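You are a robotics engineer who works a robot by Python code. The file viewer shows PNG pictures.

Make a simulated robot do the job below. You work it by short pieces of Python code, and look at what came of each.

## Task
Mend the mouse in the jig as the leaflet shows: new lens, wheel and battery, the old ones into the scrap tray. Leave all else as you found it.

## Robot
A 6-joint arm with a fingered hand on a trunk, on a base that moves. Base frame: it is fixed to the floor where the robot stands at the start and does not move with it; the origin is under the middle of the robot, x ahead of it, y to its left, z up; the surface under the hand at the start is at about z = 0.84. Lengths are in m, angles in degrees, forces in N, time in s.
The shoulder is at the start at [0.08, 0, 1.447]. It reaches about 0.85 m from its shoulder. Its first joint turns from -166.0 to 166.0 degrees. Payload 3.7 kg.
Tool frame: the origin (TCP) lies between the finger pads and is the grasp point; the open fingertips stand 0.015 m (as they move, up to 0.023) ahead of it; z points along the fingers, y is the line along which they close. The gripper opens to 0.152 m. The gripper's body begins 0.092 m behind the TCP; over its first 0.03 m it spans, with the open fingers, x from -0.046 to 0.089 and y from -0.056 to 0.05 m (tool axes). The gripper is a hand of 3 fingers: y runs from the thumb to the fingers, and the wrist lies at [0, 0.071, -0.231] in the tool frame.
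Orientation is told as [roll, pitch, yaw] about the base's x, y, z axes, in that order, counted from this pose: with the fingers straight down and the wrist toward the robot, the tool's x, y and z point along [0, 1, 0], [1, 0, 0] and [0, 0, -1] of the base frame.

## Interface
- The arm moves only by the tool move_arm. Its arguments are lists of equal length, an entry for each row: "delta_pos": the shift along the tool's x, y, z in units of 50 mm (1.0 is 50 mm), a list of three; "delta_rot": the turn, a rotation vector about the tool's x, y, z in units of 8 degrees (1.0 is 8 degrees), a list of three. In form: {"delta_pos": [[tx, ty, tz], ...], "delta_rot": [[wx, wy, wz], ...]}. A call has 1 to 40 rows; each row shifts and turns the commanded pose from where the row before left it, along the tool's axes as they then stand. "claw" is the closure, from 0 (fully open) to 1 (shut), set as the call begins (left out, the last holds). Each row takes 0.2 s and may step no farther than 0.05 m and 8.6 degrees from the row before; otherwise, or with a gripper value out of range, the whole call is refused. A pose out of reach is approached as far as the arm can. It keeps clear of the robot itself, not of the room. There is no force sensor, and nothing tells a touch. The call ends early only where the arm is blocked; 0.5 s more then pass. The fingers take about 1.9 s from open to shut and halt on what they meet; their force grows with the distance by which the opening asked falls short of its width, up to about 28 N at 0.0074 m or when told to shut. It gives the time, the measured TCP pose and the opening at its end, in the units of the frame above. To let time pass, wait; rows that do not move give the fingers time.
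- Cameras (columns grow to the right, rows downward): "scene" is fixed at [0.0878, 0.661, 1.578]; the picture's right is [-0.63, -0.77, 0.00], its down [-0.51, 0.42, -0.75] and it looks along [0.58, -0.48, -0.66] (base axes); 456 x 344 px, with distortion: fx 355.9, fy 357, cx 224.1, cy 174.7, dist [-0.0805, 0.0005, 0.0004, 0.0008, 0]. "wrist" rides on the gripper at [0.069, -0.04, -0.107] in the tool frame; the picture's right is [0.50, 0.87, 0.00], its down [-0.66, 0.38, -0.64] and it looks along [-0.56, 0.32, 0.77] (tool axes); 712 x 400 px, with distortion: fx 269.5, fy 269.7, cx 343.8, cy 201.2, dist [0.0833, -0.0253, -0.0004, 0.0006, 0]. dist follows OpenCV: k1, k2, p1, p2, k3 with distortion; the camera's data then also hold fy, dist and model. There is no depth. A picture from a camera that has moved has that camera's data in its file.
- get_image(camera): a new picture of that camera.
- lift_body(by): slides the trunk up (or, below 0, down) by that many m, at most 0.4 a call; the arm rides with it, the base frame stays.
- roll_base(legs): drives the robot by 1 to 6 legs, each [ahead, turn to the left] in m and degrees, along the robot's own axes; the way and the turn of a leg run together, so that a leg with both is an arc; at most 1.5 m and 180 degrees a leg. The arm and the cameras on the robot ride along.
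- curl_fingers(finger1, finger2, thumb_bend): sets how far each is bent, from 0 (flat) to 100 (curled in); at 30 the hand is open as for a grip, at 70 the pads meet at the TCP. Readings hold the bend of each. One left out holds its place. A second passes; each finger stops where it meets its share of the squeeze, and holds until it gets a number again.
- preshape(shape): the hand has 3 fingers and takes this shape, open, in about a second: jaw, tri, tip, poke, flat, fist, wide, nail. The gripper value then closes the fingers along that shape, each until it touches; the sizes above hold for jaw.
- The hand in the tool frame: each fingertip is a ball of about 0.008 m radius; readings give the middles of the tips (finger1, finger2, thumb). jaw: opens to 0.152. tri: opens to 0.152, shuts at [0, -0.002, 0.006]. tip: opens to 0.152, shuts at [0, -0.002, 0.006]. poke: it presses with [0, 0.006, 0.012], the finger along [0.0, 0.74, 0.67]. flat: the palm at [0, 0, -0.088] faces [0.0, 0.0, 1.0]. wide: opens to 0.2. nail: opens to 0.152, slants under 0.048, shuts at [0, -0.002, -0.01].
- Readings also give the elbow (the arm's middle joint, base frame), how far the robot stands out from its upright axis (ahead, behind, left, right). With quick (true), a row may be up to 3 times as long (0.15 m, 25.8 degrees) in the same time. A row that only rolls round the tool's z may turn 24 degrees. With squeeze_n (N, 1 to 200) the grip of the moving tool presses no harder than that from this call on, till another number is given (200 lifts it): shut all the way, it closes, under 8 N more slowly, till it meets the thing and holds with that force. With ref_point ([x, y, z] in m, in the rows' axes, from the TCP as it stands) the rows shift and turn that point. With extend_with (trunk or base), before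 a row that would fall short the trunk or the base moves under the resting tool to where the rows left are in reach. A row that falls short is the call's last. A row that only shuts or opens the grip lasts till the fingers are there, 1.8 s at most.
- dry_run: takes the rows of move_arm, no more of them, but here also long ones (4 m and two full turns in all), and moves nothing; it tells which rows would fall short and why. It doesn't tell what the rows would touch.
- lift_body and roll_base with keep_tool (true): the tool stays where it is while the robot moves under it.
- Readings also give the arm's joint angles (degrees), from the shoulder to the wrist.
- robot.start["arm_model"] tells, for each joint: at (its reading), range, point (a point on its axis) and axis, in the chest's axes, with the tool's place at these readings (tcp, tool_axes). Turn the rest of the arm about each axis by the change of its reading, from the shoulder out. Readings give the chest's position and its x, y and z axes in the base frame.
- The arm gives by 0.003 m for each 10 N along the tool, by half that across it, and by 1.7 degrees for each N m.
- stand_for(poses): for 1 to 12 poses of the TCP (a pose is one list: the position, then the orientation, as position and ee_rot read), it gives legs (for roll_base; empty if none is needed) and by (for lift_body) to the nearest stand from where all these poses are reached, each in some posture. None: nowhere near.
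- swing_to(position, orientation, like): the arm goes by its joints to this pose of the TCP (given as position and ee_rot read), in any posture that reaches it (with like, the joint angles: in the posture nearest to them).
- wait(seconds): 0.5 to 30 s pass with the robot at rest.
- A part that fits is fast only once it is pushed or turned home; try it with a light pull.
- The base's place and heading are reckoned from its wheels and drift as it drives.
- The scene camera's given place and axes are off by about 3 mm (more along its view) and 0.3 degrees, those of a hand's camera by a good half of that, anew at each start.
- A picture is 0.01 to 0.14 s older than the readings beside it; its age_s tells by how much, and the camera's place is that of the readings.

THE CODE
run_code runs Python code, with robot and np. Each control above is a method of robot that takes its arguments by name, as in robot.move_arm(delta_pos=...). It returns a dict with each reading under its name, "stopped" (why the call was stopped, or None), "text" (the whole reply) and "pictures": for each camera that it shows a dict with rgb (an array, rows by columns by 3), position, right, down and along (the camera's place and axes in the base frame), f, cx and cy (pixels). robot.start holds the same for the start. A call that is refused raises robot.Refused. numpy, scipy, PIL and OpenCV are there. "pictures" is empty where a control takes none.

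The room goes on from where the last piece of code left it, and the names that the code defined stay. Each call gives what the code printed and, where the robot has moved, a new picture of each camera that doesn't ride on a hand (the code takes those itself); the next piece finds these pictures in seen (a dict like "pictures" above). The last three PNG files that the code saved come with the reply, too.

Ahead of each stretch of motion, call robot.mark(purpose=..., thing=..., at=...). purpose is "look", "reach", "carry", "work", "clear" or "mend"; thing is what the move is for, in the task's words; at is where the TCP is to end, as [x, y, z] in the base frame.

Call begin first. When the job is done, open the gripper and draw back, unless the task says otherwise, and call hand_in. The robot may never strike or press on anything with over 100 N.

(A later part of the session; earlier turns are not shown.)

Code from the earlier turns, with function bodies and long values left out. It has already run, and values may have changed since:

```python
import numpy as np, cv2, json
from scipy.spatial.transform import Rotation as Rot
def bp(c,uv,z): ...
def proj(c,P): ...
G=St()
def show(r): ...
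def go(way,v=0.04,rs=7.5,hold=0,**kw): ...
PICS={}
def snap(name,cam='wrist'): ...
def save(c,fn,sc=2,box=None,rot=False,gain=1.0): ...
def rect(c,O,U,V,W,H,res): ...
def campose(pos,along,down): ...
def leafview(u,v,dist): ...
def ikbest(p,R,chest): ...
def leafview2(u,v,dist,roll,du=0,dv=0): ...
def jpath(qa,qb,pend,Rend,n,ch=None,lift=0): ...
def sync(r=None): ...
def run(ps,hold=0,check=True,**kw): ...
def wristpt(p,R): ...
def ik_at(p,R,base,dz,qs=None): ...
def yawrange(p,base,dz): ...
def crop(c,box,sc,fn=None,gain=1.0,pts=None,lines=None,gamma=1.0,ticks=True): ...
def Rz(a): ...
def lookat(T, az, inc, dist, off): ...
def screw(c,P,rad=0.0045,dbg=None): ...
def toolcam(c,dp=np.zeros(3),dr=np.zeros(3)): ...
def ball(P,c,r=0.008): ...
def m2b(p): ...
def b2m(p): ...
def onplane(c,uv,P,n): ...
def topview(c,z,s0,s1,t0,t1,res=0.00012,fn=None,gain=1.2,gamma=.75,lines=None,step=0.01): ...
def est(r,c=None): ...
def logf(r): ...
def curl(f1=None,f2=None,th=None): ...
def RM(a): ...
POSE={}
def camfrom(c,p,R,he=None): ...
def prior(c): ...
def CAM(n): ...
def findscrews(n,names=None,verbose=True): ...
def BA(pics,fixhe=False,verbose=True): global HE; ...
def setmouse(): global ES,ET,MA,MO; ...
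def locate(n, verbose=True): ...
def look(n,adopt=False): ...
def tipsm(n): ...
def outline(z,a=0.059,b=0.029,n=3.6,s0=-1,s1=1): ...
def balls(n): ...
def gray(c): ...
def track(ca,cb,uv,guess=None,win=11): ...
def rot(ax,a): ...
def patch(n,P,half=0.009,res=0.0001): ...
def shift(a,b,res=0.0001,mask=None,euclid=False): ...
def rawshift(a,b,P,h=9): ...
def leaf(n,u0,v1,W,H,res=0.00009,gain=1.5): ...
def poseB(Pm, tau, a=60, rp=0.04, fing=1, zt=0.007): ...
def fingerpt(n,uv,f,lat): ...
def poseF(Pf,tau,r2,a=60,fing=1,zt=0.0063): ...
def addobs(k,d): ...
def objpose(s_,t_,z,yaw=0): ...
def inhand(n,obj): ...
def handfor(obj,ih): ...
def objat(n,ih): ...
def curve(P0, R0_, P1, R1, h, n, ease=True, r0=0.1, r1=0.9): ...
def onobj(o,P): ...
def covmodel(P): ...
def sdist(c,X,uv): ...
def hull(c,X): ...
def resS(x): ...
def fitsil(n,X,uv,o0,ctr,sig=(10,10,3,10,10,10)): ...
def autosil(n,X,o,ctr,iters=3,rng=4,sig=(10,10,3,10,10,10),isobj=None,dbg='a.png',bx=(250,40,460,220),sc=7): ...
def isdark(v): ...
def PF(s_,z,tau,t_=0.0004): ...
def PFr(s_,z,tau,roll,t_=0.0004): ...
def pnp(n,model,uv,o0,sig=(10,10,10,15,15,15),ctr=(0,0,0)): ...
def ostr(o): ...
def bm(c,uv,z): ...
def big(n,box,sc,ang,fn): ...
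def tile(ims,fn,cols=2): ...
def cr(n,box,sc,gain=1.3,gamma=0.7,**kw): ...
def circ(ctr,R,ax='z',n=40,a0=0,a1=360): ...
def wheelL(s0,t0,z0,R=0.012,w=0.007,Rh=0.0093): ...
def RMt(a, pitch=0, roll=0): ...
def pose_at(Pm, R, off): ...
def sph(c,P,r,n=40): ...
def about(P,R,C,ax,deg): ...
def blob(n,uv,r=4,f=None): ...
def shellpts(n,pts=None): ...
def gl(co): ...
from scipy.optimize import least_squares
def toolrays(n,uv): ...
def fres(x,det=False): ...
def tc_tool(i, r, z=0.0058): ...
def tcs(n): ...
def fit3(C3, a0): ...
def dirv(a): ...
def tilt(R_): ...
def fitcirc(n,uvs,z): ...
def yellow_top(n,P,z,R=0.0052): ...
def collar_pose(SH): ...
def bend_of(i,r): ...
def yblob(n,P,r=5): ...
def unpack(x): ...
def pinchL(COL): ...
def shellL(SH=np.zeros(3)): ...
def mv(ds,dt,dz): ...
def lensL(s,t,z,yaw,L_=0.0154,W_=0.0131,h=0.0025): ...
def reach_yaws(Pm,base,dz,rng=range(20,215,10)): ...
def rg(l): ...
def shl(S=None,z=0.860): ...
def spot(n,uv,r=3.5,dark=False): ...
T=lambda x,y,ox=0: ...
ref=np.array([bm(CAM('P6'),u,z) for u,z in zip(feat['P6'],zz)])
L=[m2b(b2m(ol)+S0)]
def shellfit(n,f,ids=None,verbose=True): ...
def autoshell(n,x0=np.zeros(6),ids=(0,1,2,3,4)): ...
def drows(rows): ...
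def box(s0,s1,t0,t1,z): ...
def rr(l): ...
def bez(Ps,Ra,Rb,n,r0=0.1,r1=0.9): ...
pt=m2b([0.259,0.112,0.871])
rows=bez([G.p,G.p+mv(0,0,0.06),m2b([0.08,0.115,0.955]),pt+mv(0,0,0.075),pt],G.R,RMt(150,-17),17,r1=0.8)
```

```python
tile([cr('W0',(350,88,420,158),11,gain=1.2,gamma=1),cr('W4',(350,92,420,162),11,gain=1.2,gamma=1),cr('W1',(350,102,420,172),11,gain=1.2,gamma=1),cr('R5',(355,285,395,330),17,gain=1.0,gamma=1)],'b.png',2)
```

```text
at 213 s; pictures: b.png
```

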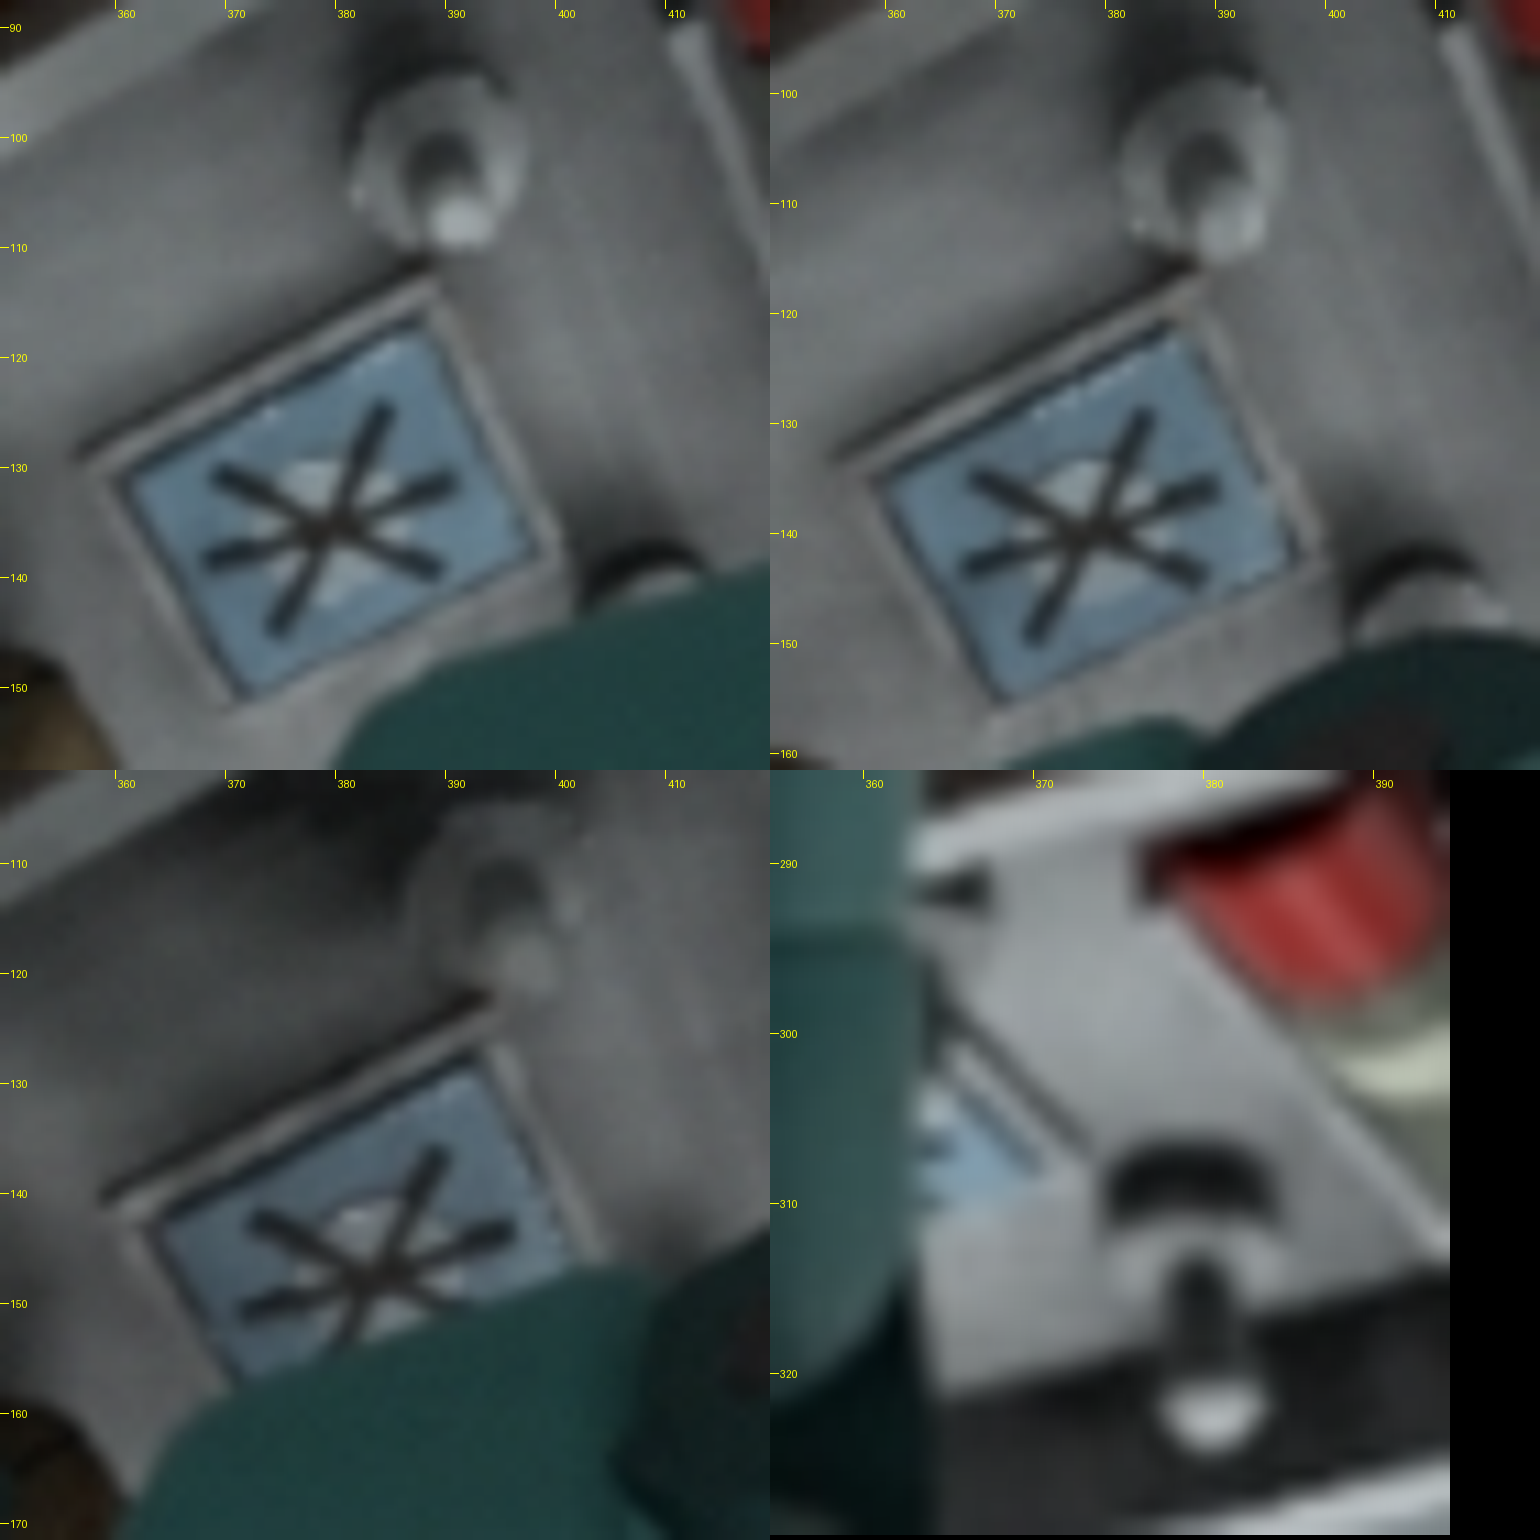

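```python
names=['sw','tw','zw','sw1','sf','sr','tr','zr','sp','tp','zp','zsh','zfl','sl','tl','la','lb','zl','sq','qa','qb','zq']
v0=dict(sw=-40,tw=13.9,zw=859,sw1=-46.8,sf=-14,sr=-27,tr=14.5,zr=857,sp=-3,tp=14,zp=862.5,zsh=855,zfl=850,sl=9,tl=0,la=7.75,lb=6.65,zl=852.5,sq=9,qa=9.5,qb=8.5,zq=851.5)
def pts(v):
    P=dict(w0=(v['sw'],-v['tw'],v['zw']),w1=(v['sw1'],0,v['zw']),w2=(v['sw'],v['tw'],v['zw']),
     FR=(v['sf'],-v['tr'],v['zr']),FL=(v['sf'],v['tr'],v['zr']),RR=(v['sr'],-v['tr'],v['zr']),RL=(v['sr'],v['tr'],v['zr']),
     pR=(v['sp'],-v['tp'],v['zp']),pL=(v['sp'],v['tp'],v['zp']),hR=(v['sp'],-v['tp'],v['zsh']),hL=(v['sp'],v['tp'],v['zsh']),bL=(v['sp'],v['tp'],v['zfl']))
    for k,(i,j) in dict(RR=(-1,-1),FR=(1,-1),FL=(1,1),RL=(-1,1)).items():
        P['l'+k]=(v['sl']+i*v['la'],v['tl']+j*v['lb'],v['zl']);P['q'+k]=(v['sq']+i*v['qa'],j*v['qb'],v['zq']);P['b'+k]=(v['sq']+i*v['qa'],j*v['qb'],v['zfl'])
    return P
ob={'W0':dict(FR=(412,90),RR=(439,75),RL=(455.3,127),lRR=(388.1,117),lFR=(361.3,131.6),lFL=(372.2,150.9),lRL=(398.1,137.5),qRR=(389.2,112.7),qFR=(357,130.2),qFL=(370.2,153.1),bRR=(388.8,110.9),bFR=(356.6,128.6),pR=(391.3,107.7),hR=(389.5,102.2)),
'R5':dict(FR=(378.5,291.9),FL=(395,312.5),RR=(395,287),lRL=(370.5,308.6),pL=(380.6,322.4),hL=(379.6,313.9),bL=(379.3,309.1)),
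'Q0':dict(FR=(331.7,148.3),FL=(385.5,122.5),RR=(318.3,126.5),RL=(375,98.3)),
'Q7':dict(RR=(337,127.5),RL=(402.7,121))}
for n in ob:
    for i in range(3):
        u=proj(CAM(n),m2b(ref[i:i+1]))[0]; ob[n]['w%d'%i]=tuple(spot(n,u,5 if n!='R5' else 3))
pics=list(ob)
def res(x):
    v=dict(zip(names,x[:len(names)]));P=pts(v);r=[]
    for k,n in enumerate(pics):
        d=x[len(names)+6*k:len(names)+6*k+6]
        X=np.array([P[q] for q in ob[n]])*1e-3; X=(X-[0,0,0.855])@Rot.from_rotvec(np.radians(d[3:])).as_matrix().T+[0,0,0.855]+d[:3]*1e-3
        r.append(((proj(CAM(n),m2b(X))-np.array(list(ob[n].values())))/0.35).ravel())
        r.append(d/np.array([1,1,0.5,0.3 if n!='Q0' else 2,0.3,0.7]))
    r.append([(v['tl'])/0.3,(v['sl']-v['sq'])/0.3])
    return np.concatenate(r)
x0=np.r_[[v0[k] for k in names],np.zeros(6*len(pics))]
s_=least_squares(res,x0,loss='soft_l1',f_scale=1.5); sd=np.sqrt(np.diag(np.linalg.inv(s_.jac.T@s_.jac)))
print({k:(round(a,1),round(b,1)) for k,a,b in zip(names,s_.x.tolist(),sd.tolist())}); print(s_.x[len(names):].reshape(-1,6).round(2),s_.cost)
SH=dict(zip(names,s_.x))
```

```text
{'sw': (-39.9, 0.5), 'tw': (14.0, 0.1), 'zw': (859.2, 0.7), 'sw1': (-46.9, 0.5), 'sf': (-14.6, 0.6), 'sr': (-27.4, 0.5), 'tr': (14.7, 0.1), 'zr': (857.1, 0.7), 'sp': (-2.9, 0.6), 'tp': (14.1, 0.2), 'zp': (862.2, 0.7), 'zsh': (855.7, 0.7), 'zfl': (851.8, 0.8), 'sl': (8.7, 0.6), 'tl': (-0.0, 0.2), 'la': (8.0, 0.1), 'lb': (6.8, 0.1), 'zl': (854.2, 0.8), 'sq': (8.9, 0.6), 'qa': (9.6, 0.1), 'qb': (8.4, 0.1), 'zq': (853.4, 0.8)}
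[[-0.15 -0.04 -0.43 -0.18  0.01 -0.06]
 [-0.03 -0.18  0.05  0.25 -0.15 -0.28]
 [ 0.37 -0.3   0.7   2.51 -0.02  0.42]
 [-0.18 -0.34 -0.19  0.05  0.05 -0.52]] 21.465499179561988
at 213 s; pictures: none, as the robot has not moved
```

```python
def fingerpt(n,uv,i,lat):
    # intersect pixel ray with the plane of finger i, shifted by lat toward the camera; returns r,z in tool frame
    c=CAM(n);p,R=POSE[n]; o=R.T@(np.array(c['position'])-p); q=R.T@(bp(c,[uv],p[2]-0.01)[0]-p); d=q-o
    u={0:np.array([0.866,0.5,0]),1:np.array([-0.866,0.5,0]),2:np.array([0,-1,0])}[i]; nn=np.cross([0,0,1],u); nn*=np.sign(nn@o)
    k=(lat-nn@o)/(nn@d); X=o+k*d; return np.round([X@u*1e3,X[2]*1e3],1)
tile([cr('R2',(340,120,600,260),6,gain=1.6),cr('K5',(340,100,600,240),6,gain=1.6)],'b.png',1)
tile([cr('R2',(110,120,370,260),6,gain=1.6),cr('K5',(110,100,370,240),6,gain=1.6)],'a.png',1)
print(PICS['R2']['tips'],PICS['K5']['tips'])
```

```text
[[ 0.0122  0.0062 -0.0101]
 [-0.012   0.0071 -0.0105]
 [-0.0008 -0.0136 -0.0097]] [[ 0.0111  0.0055  0.0063]
 [-0.0104  0.0051  0.0051]
 [ 0.0003 -0.0163  0.006 ]]
at 213 s; pictures: b.png, a.png
```

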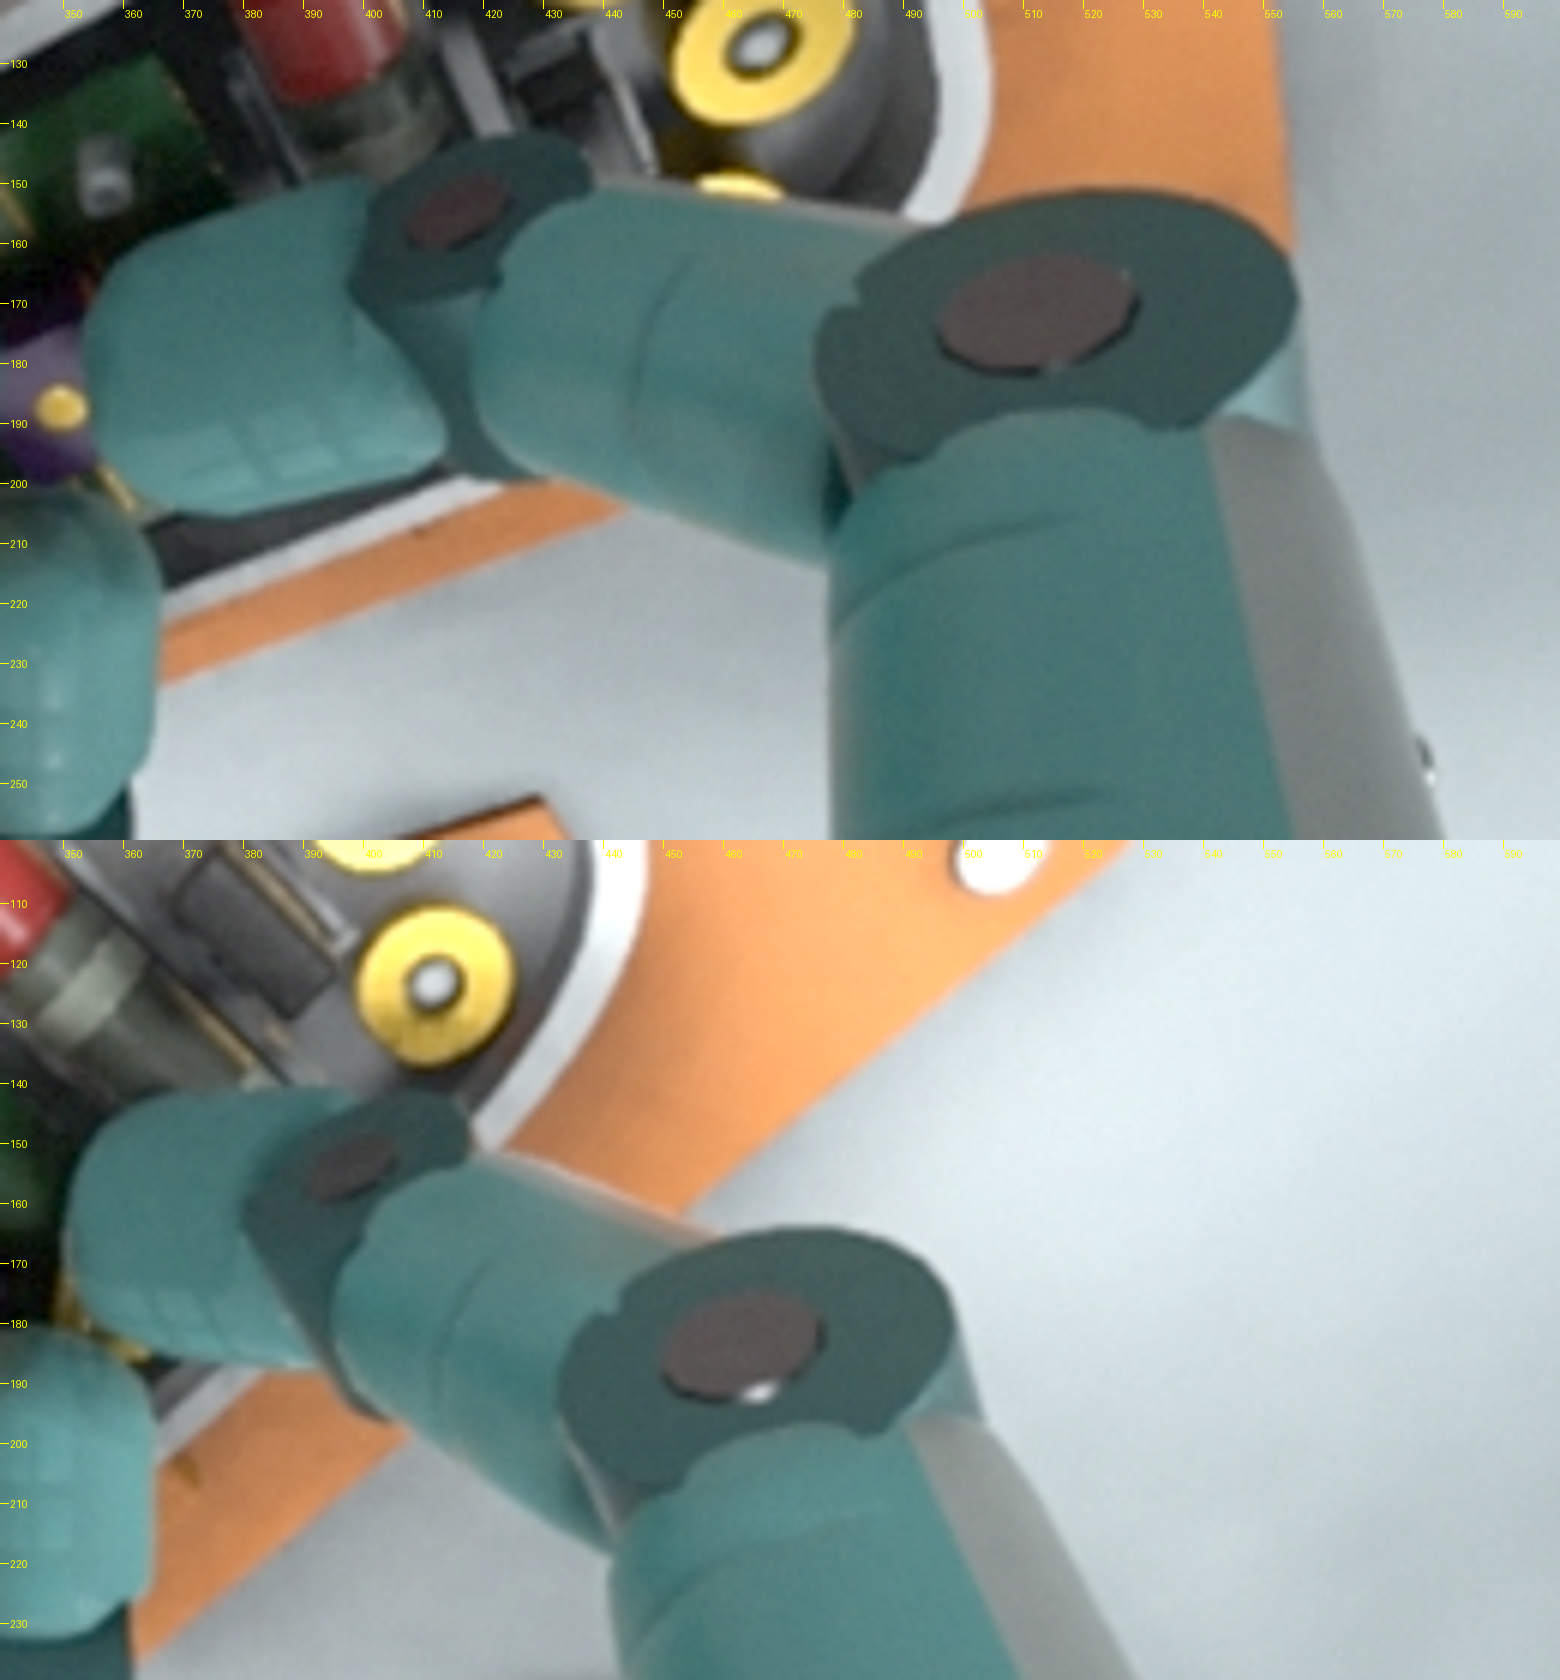

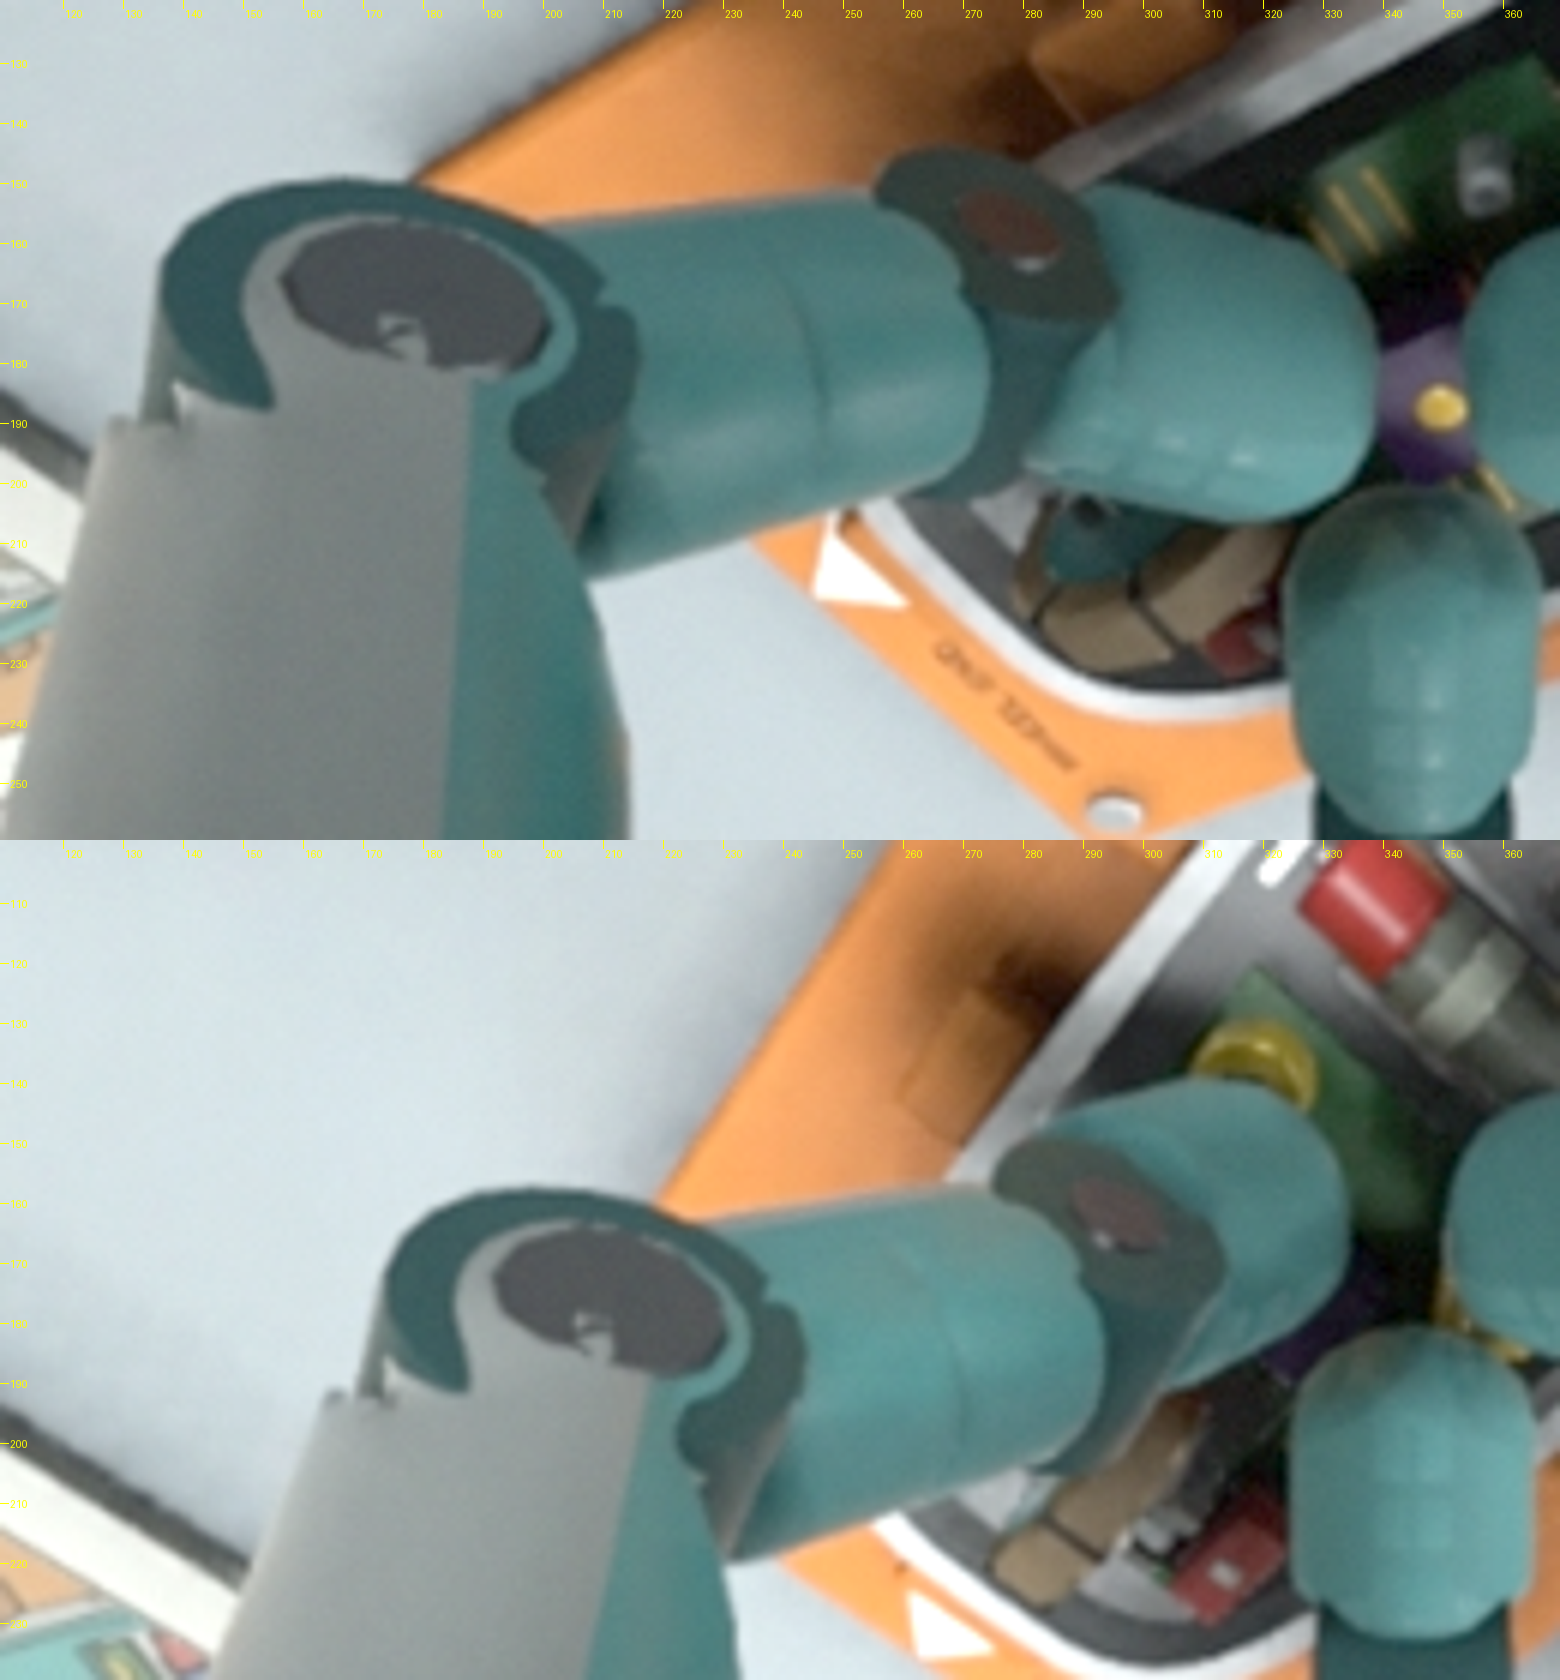

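```python
for lat in (0.009,0.011):
  print('lat',lat)
  for n,i,u1,u2 in [('R2',0,(415.3,154.2),(512,170.5)),('K5',0,(397.5,154),(463,183)),('R2',2,(277.5,156.7),(178,168)),('K5',2,(295.5,161),(211,175.5))]:
    t=PICS[n]['tips'][i]; print(n,i,'tip',np.round([np.hypot(*t[:2])*1e3,t[2]*1e3],1),'j1',fingerpt(n,u1,i,lat),'j2',fingerpt(n,u2,i,lat+0.002+(0.001 if i==2 else 0)))
print('disc edge',fingerpt('R2',(424,141.5),0,0.009),fingerpt('R2',(524,150.5),0,0.011),fingerpt('R2',(555,168),0,0.011))
```

```text
lat 0.009
R2 0 tip [ 13.7 -10.1] j1 [ 35.9 -14.8] j2 [ 56.8 -44.4]
K5 0 tip [12.4  6.3] j1 [29.6 -9.1] j2 [ 45.2 -42. ]
Traceback (most recent call last):
  File "code201", line 4, in <module>
    t=PICS[n]['tips'][i]; print(n,i,'tip',np.round([np.hypot(*t[:2])*1e3,t[2]*1e3],1),'j1',fingerpt(n,u1,i,lat),'j2',fingerpt(n,u2,i,lat+0.002+(0.001 if i==2 else 0)))
                                                                                           ~~~~~~~~^^^^^^^^^^^^
  File "code200", line 4, in fingerpt
    u={0:np.array([0.866,0.5,0]),1:np.array([-0.866,0.5,0]),2:np.array([0,-1,0])}[i]; nn=np.cross([0,0,1],u); nn*=np.sign(nn@o)
                                                                                                              ^^^^^^^^^^^^^^^^^
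numpy._core._exceptions._UFuncOutputCastingError: Cannot cast ufunc 'multiply' output from dtype('float64') to dtype('int64') with casting rule 'same_kind'
at 213 s; pictures: none, as the robot has not moved
```

```python
def fingerpt(n,uv,i,lat):
    c=CAM(n);p,R=POSE[n]; o=R.T@(np.array(c['position'])-p); q=R.T@(bp(c,[uv],p[2]-0.01)[0]-p); d=q-o
    u={0:np.array([0.866,0.5,0]),1:np.array([-0.866,0.5,0]),2:np.array([0,-1.,0])}[i]; nn=np.cross([0,0,1.],u); nn=nn*np.sign(nn@o)
    k=(lat-nn@o)/(nn@d); X=o+k*d; return np.round([X@u*1e3,X[2]*1e3],1)
for lat in (0.009,0.011):
  print('lat',lat)
  for n,i,u1,u2 in [('R2',0,(415.3,154.2),(512,170.5)),('K5',0,(397.5,154),(463,183)),('R2',2,(277.5,156.7),(178,168)),('K5',2,(295.5,161),(211,175.5))]:
    t=PICS[n]['tips'][i]; print(n,i,'tip',np.round([np.hypot(*t[:2])*1e3,t[2]*1e3],1),'j1',fingerpt(n,u1,i,lat),'j2',fingerpt(n,u2,i,lat+0.002+(0.001 if i==2 else 0)))
print('disc edge',fingerpt('R2',(424,141.5),0,0.009),fingerpt('R2',(524,150.5),0,0.011),fingerpt('R2',(555,168),0,0.011))
```

```text
lat 0.009
R2 0 tip [ 13.7 -10.1] j1 [ 35.9 -14.8] j2 [ 56.8 -44.4]
K5 0 tip [12.4  6.3] j1 [29.6 -9.1] j2 [ 45.2 -42. ]
R2 2 tip [13.6 -9.7] j1 [ 35.  -15.9] j2 [ 57.4 -45.1]
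K5 2 tip [16.3  6. ] j1 [ 28.1 -13.3] j2 [ 50.  -43.1]
lat 0.011
R2 0 tip [ 13.7 -10.1] j1 [ 36.  -17.8] j2 [ 56.2 -46.5]
K5 0 tip [12.4  6.3] j1 [ 29.9 -12.4] j2 [ 45.  -44.2]
R2 2 tip [13.6 -9.7] j1 [ 35.2 -19. ] j2 [ 56.7 -47.3]
K5 2 tip [16.3  6. ] j1 [ 28.5 -16.4] j2 [ 49.6 -45.3]
disc edge [40.5 -9.2] [ 62.1 -38.7] [ 64.1 -48.9]
at 213 s; pictures: none, as the robot has not moved
```

```python
ph=m2b([-0.021,0,0.876])
robot.mark(purpose='reach',thing='old battery',at=list(m2b([-0.021,0,0.858])))
rows=bez([G.p,G.p+mv(-0.005,0,0.07),m2b([0.10,0.115,0.955]),ph+mv(0,0,0.075),ph],G.R,RM(60),19,r0=0.2,r1=0.92)
run(rows,hold=1,claw=0.83)
c=look('B0'); save(c,'a.png'); print(tipsm('B0'))
topview(c,0.857,-0.055,0.03,-0.03,0.03,0.00008,'b.png',step=0.005,gain=1.4)
```

```text
t 217.7 pos [0.5474, 0.0654, 0.8753] rot [-0.1, 0.1, 70.7] w 0.0259 q [57.4, 13.0, 0.0, 81.0, -39.8, -101.0, -83.1] chest 1.4476 stopped None
  err mm [-0.8  1.8 -0.7] deg [-0.13 -0.06  0.31] tips [[0.018, 0.0103, -0.0099], [-0.0178, 0.0108, -0.0098], [0.0001, -0.0208, -0.0093]] bend [69.0, 69.0, 55.0]
B0 {'jRL': array([0.6, 0.8]), 'jRR': array([2.1, 0.6])}
 located B0 corr [-0.3 -0.6  0.6 -0.3  0.3  0.5] cost 2.4 mouse frame [-0.0212  0.0007  0.8756] rot [-0.08  0.08 60.33] off G [-0.3  0.6 -0.4]
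[[-0.0317  0.0185  0.8854]
 [-0.0004  0.0012  0.8854]
 [-0.0316 -0.0173  0.8849]]
at 218 s; pictures: scene, a.png, b.png
```

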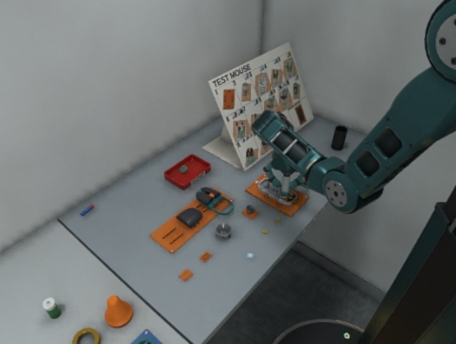

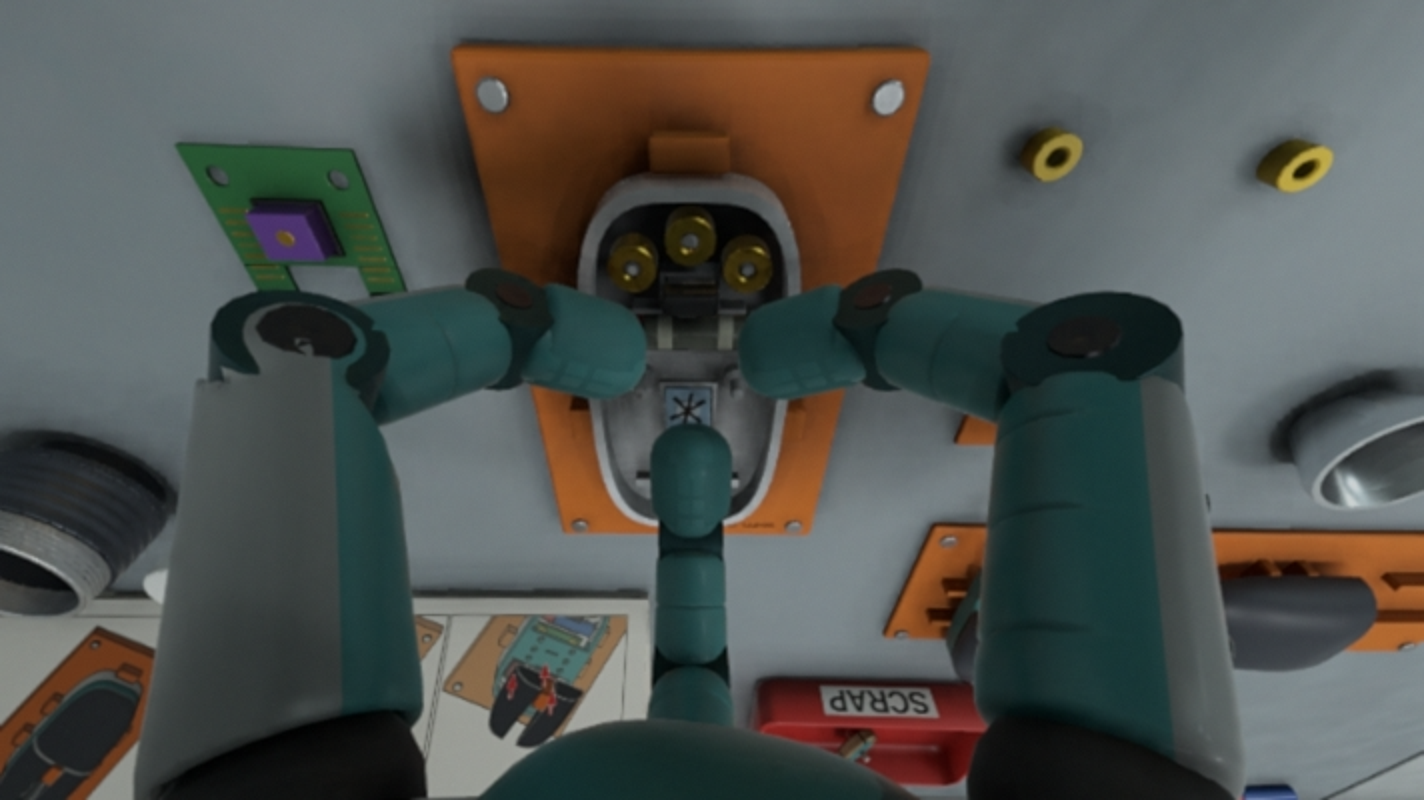

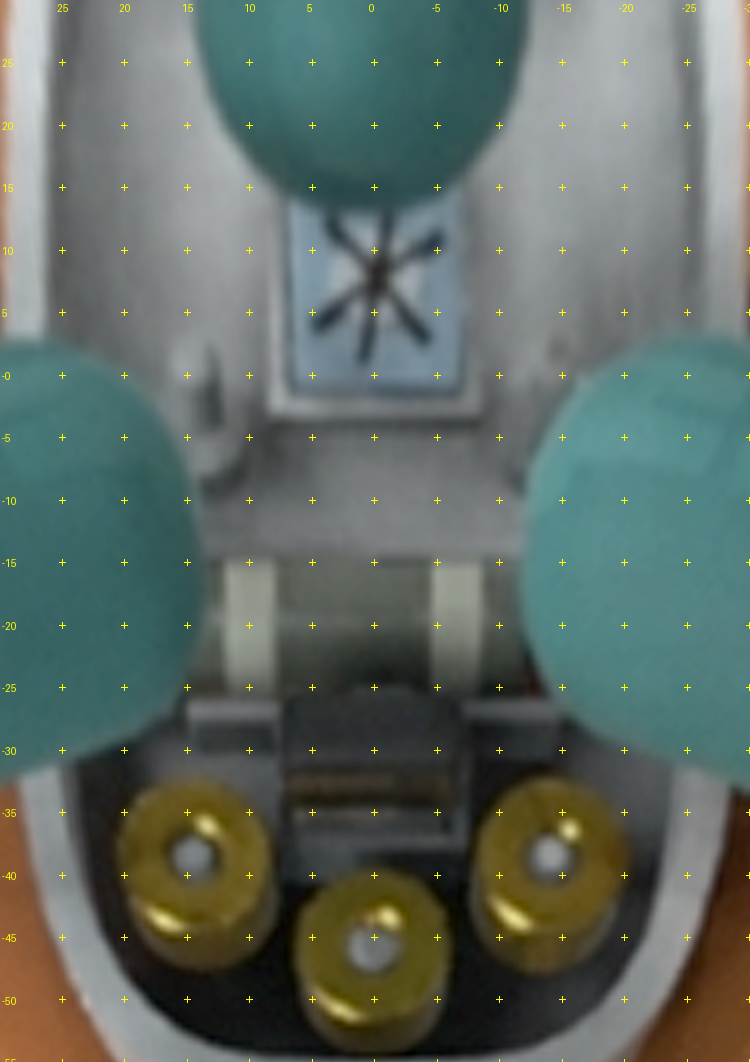

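```python
G.p,G.R=POSE['B0'][0].copy(),POSE['B0'][1].copy()
pb=m2b([-0.0198,0.0,0.8578])
go([(pb+mv(0,0,0.009),RM(60),0.004),(pb,RM(60),0.0025)],hold=1)
c=look('B1'); print(tipsm('B1'))
tile([cr('B1',(270,90,430,250),6,gain=1.6)],'b.png',1)
```

```text
t 219.4 pos [0.5506, 0.0633, 0.8581] rot [-0.2, -0.5, 70.1] w 0.026 q [57.9, 13.6, 0.0, 76.6, -39.0, -97.8, -80.5] chest 1.4476 stopped None
  err mm [ 1.3 -0.5  0.3] deg [ 0.4  -0.36 -0.29] tips [[0.018, 0.0103, -0.0099], [-0.0178, 0.0108, -0.0098], [0.0001, -0.0208, -0.0093]] bend [69.0, 69.0, 55.0]
B1 {'jRL': array([0.9, 2.3]), 'jRR': array([2.5, 1.6])}
 located B1 corr [-0.6 -0.7  0.2 -0.4  0.1  1.5] cost 3.3 mouse frame [-0.0196 -0.0015  0.8588] rot [-0.22 -0.49 59.82] off G [ 0.4 -1.5  1. ]
[[-0.0301  0.0164  0.8687]
 [ 0.0011 -0.0012  0.8687]
 [-0.0302 -0.0195  0.8679]]
at 219 s; pictures: scene, b.png
```

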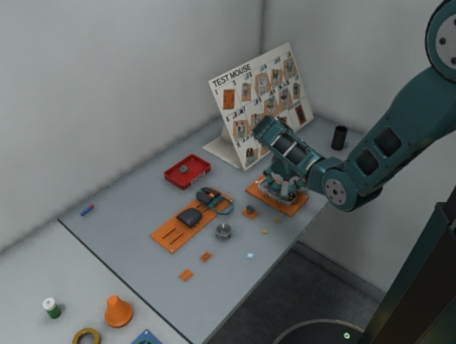

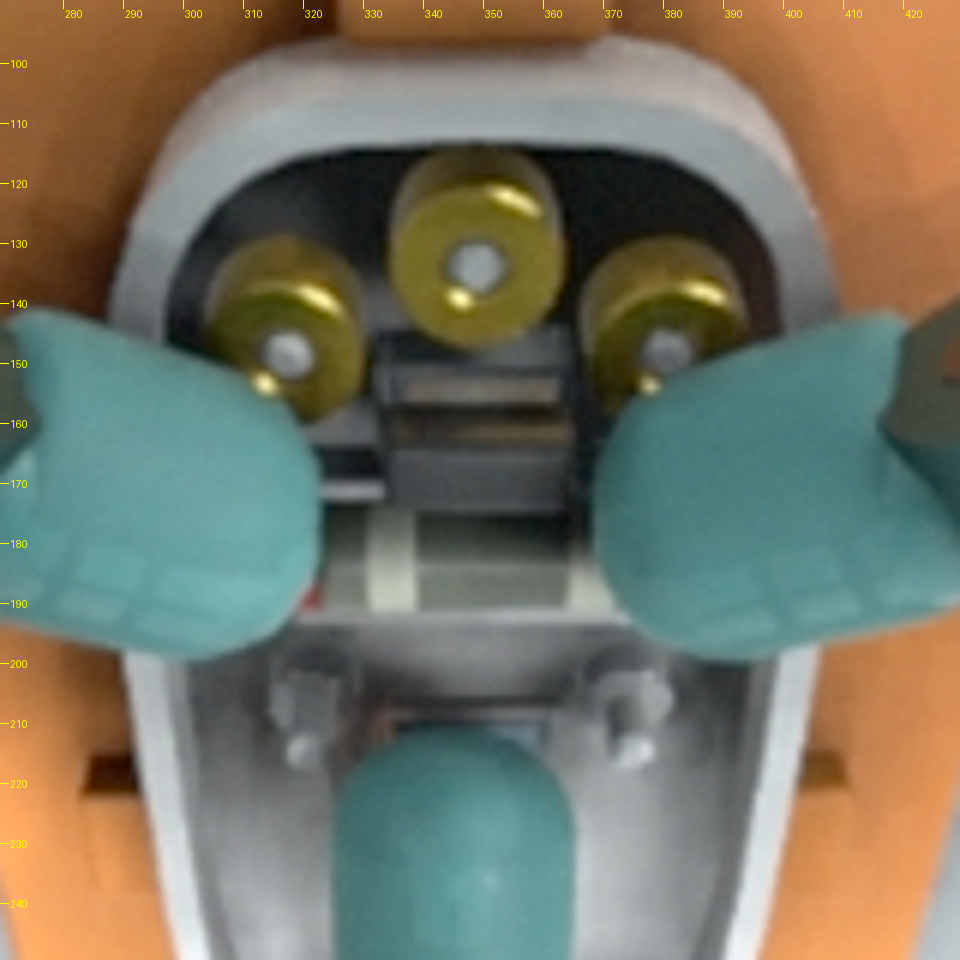

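```python
run([(G.p+mv(-0.0002,0.0012,-0.0007),G.R)],hold=1)
c=look('B2')
run([(G.p,G.R)],hold=3,claw=1.0,squeeze_n=5)
c=look('B3'); print(tipsm('B3'))
tile([cr(n,(270,110,430,250),5,gain=1.6) for n in ['B2','B3']],'b.png',2)
```

```text
t 220.0 pos [0.5491, 0.0644, 0.8582] rot [-0.2, -0.5, 70.2] w 0.0263 q [57.6, 13.5, 0.0, 76.6, -39.0, -97.8, -80.2] chest 1.4476 stopped None
  err mm [ 0.2 -0.6  1.1] deg [ 0.4  -0.36 -0.19] tips [[0.018, 0.0103, -0.0099], [-0.0178, 0.0108, -0.0098], [0.0001, -0.0208, -0.0093]] bend [69.0, 69.0, 55.0]
B2 {'jRL': array([-0.8, -0.2]), 'jRR': array([ 1.3, -0.5])}
 located B2 corr [-0.1 -0.1  0.9 -0.2  0.3  0.5] cost 2.6 mouse frame [-0.0199  0.0001  0.8578] rot [-0.2  -0.42 59.89] off G [ 0.3 -1.   0.7]
t 221.8 pos [0.5493, 0.0644, 0.8578] rot [-0.3, -0.5, 70.2] w 0.0121 q [57.6, 13.5, 0.0, 76.8, -39.0, -97.9, -80.3] chest 1.4476 stopped None
  err mm [ 0.4 -0.6  0.7] deg [ 0.37 -0.45 -0.19] tips [[0.0126, 0.0076, -0.0094], [-0.0062, 0.004, -0.0099], [-0.0003, -0.0171, -0.0104]] bend [72.0, 75.0, 57.0]
B3 {'jRL': array([-1.4, -0.7]), 'jRR': array([ 1.6, -0.8])}
 located B3 corr [-0.1 -0.   1.5 -0.1  0.4  0.3] cost 4.9 mouse frame [-0.0197  0.0001  0.8584] rot [-0.27 -0.43 59.88] off G [ 0.5 -1.   1.3]
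[[-0.0268  0.0129  0.8678]
 [-0.0124  0.0004  0.8684]
 [-0.0281 -0.0149  0.8687]]
at 222 s; pictures: scene, b.png
```

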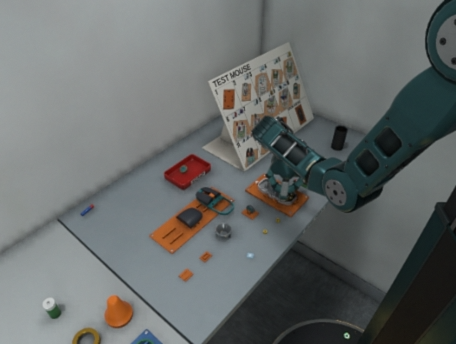

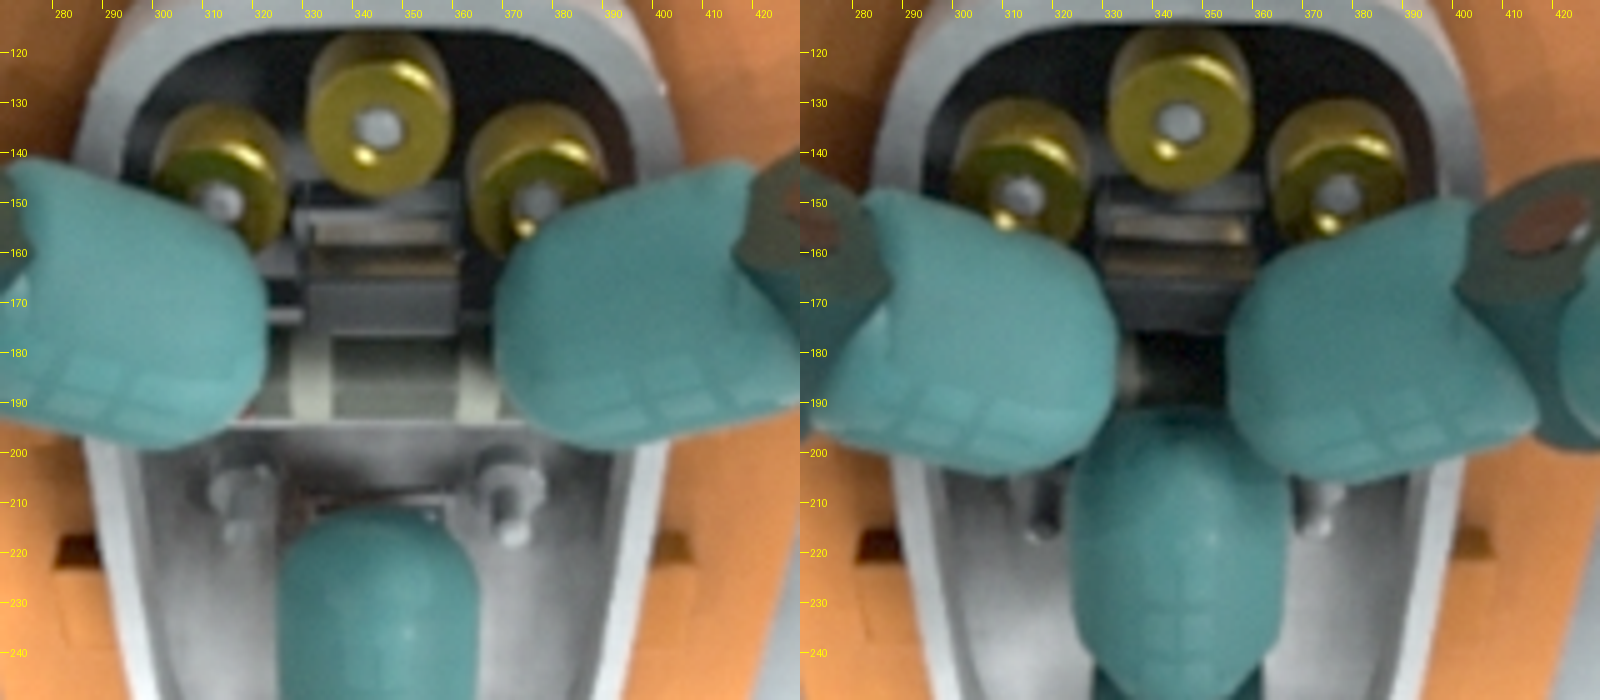

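```python
robot.mark(purpose='carry',thing='old battery',at=list(G.p+mv(0,0,0.005)))
go([(G.p+mv(0,0,0.005),G.R,0.0017)])
c=look('B4'); print(tipsm('B4'))
tile([cr(n,(270,110,430,250),5,gain=1.8,lines=L) for n in ['B3','B4']],'b.png',2)
```

```text
t 223.0 pos [0.55, 0.0628, 0.8635] rot [-0.2, -0.5, 70.2] w 0.0 q [57.8, 13.3, 0.0, 78.1, -39.1, -98.8, -81.2] chest 1.4476 stopped None
  err mm [ 1.1 -2.2  1.4] deg [ 0.4  -0.36 -0.19] tips [[0.007, 0.0037, -0.0085], [-0.0063, 0.0027, -0.0077], [-0.0001, -0.0074, -0.008]] bend [74.0, 75.0, 63.0]
B4 {'jRL': array([-1.5,  2. ]), 'jRR': array([0.1, 1.7])}
 located B4 corr [-0.7  0.1  0.3 -0.1  0.2  0.3] cost 1.8 mouse frame [-0.0202 -0.0007  0.8636] rot [-0.23 -0.48 59.88] off G [ 0.1 -1.9  1.5]
[[-0.0245  0.006   0.8721]
 [-0.0135 -0.0016  0.8714]
 [-0.0239 -0.0072  0.8716]]
at 223 s; pictures: scene, b.png
```

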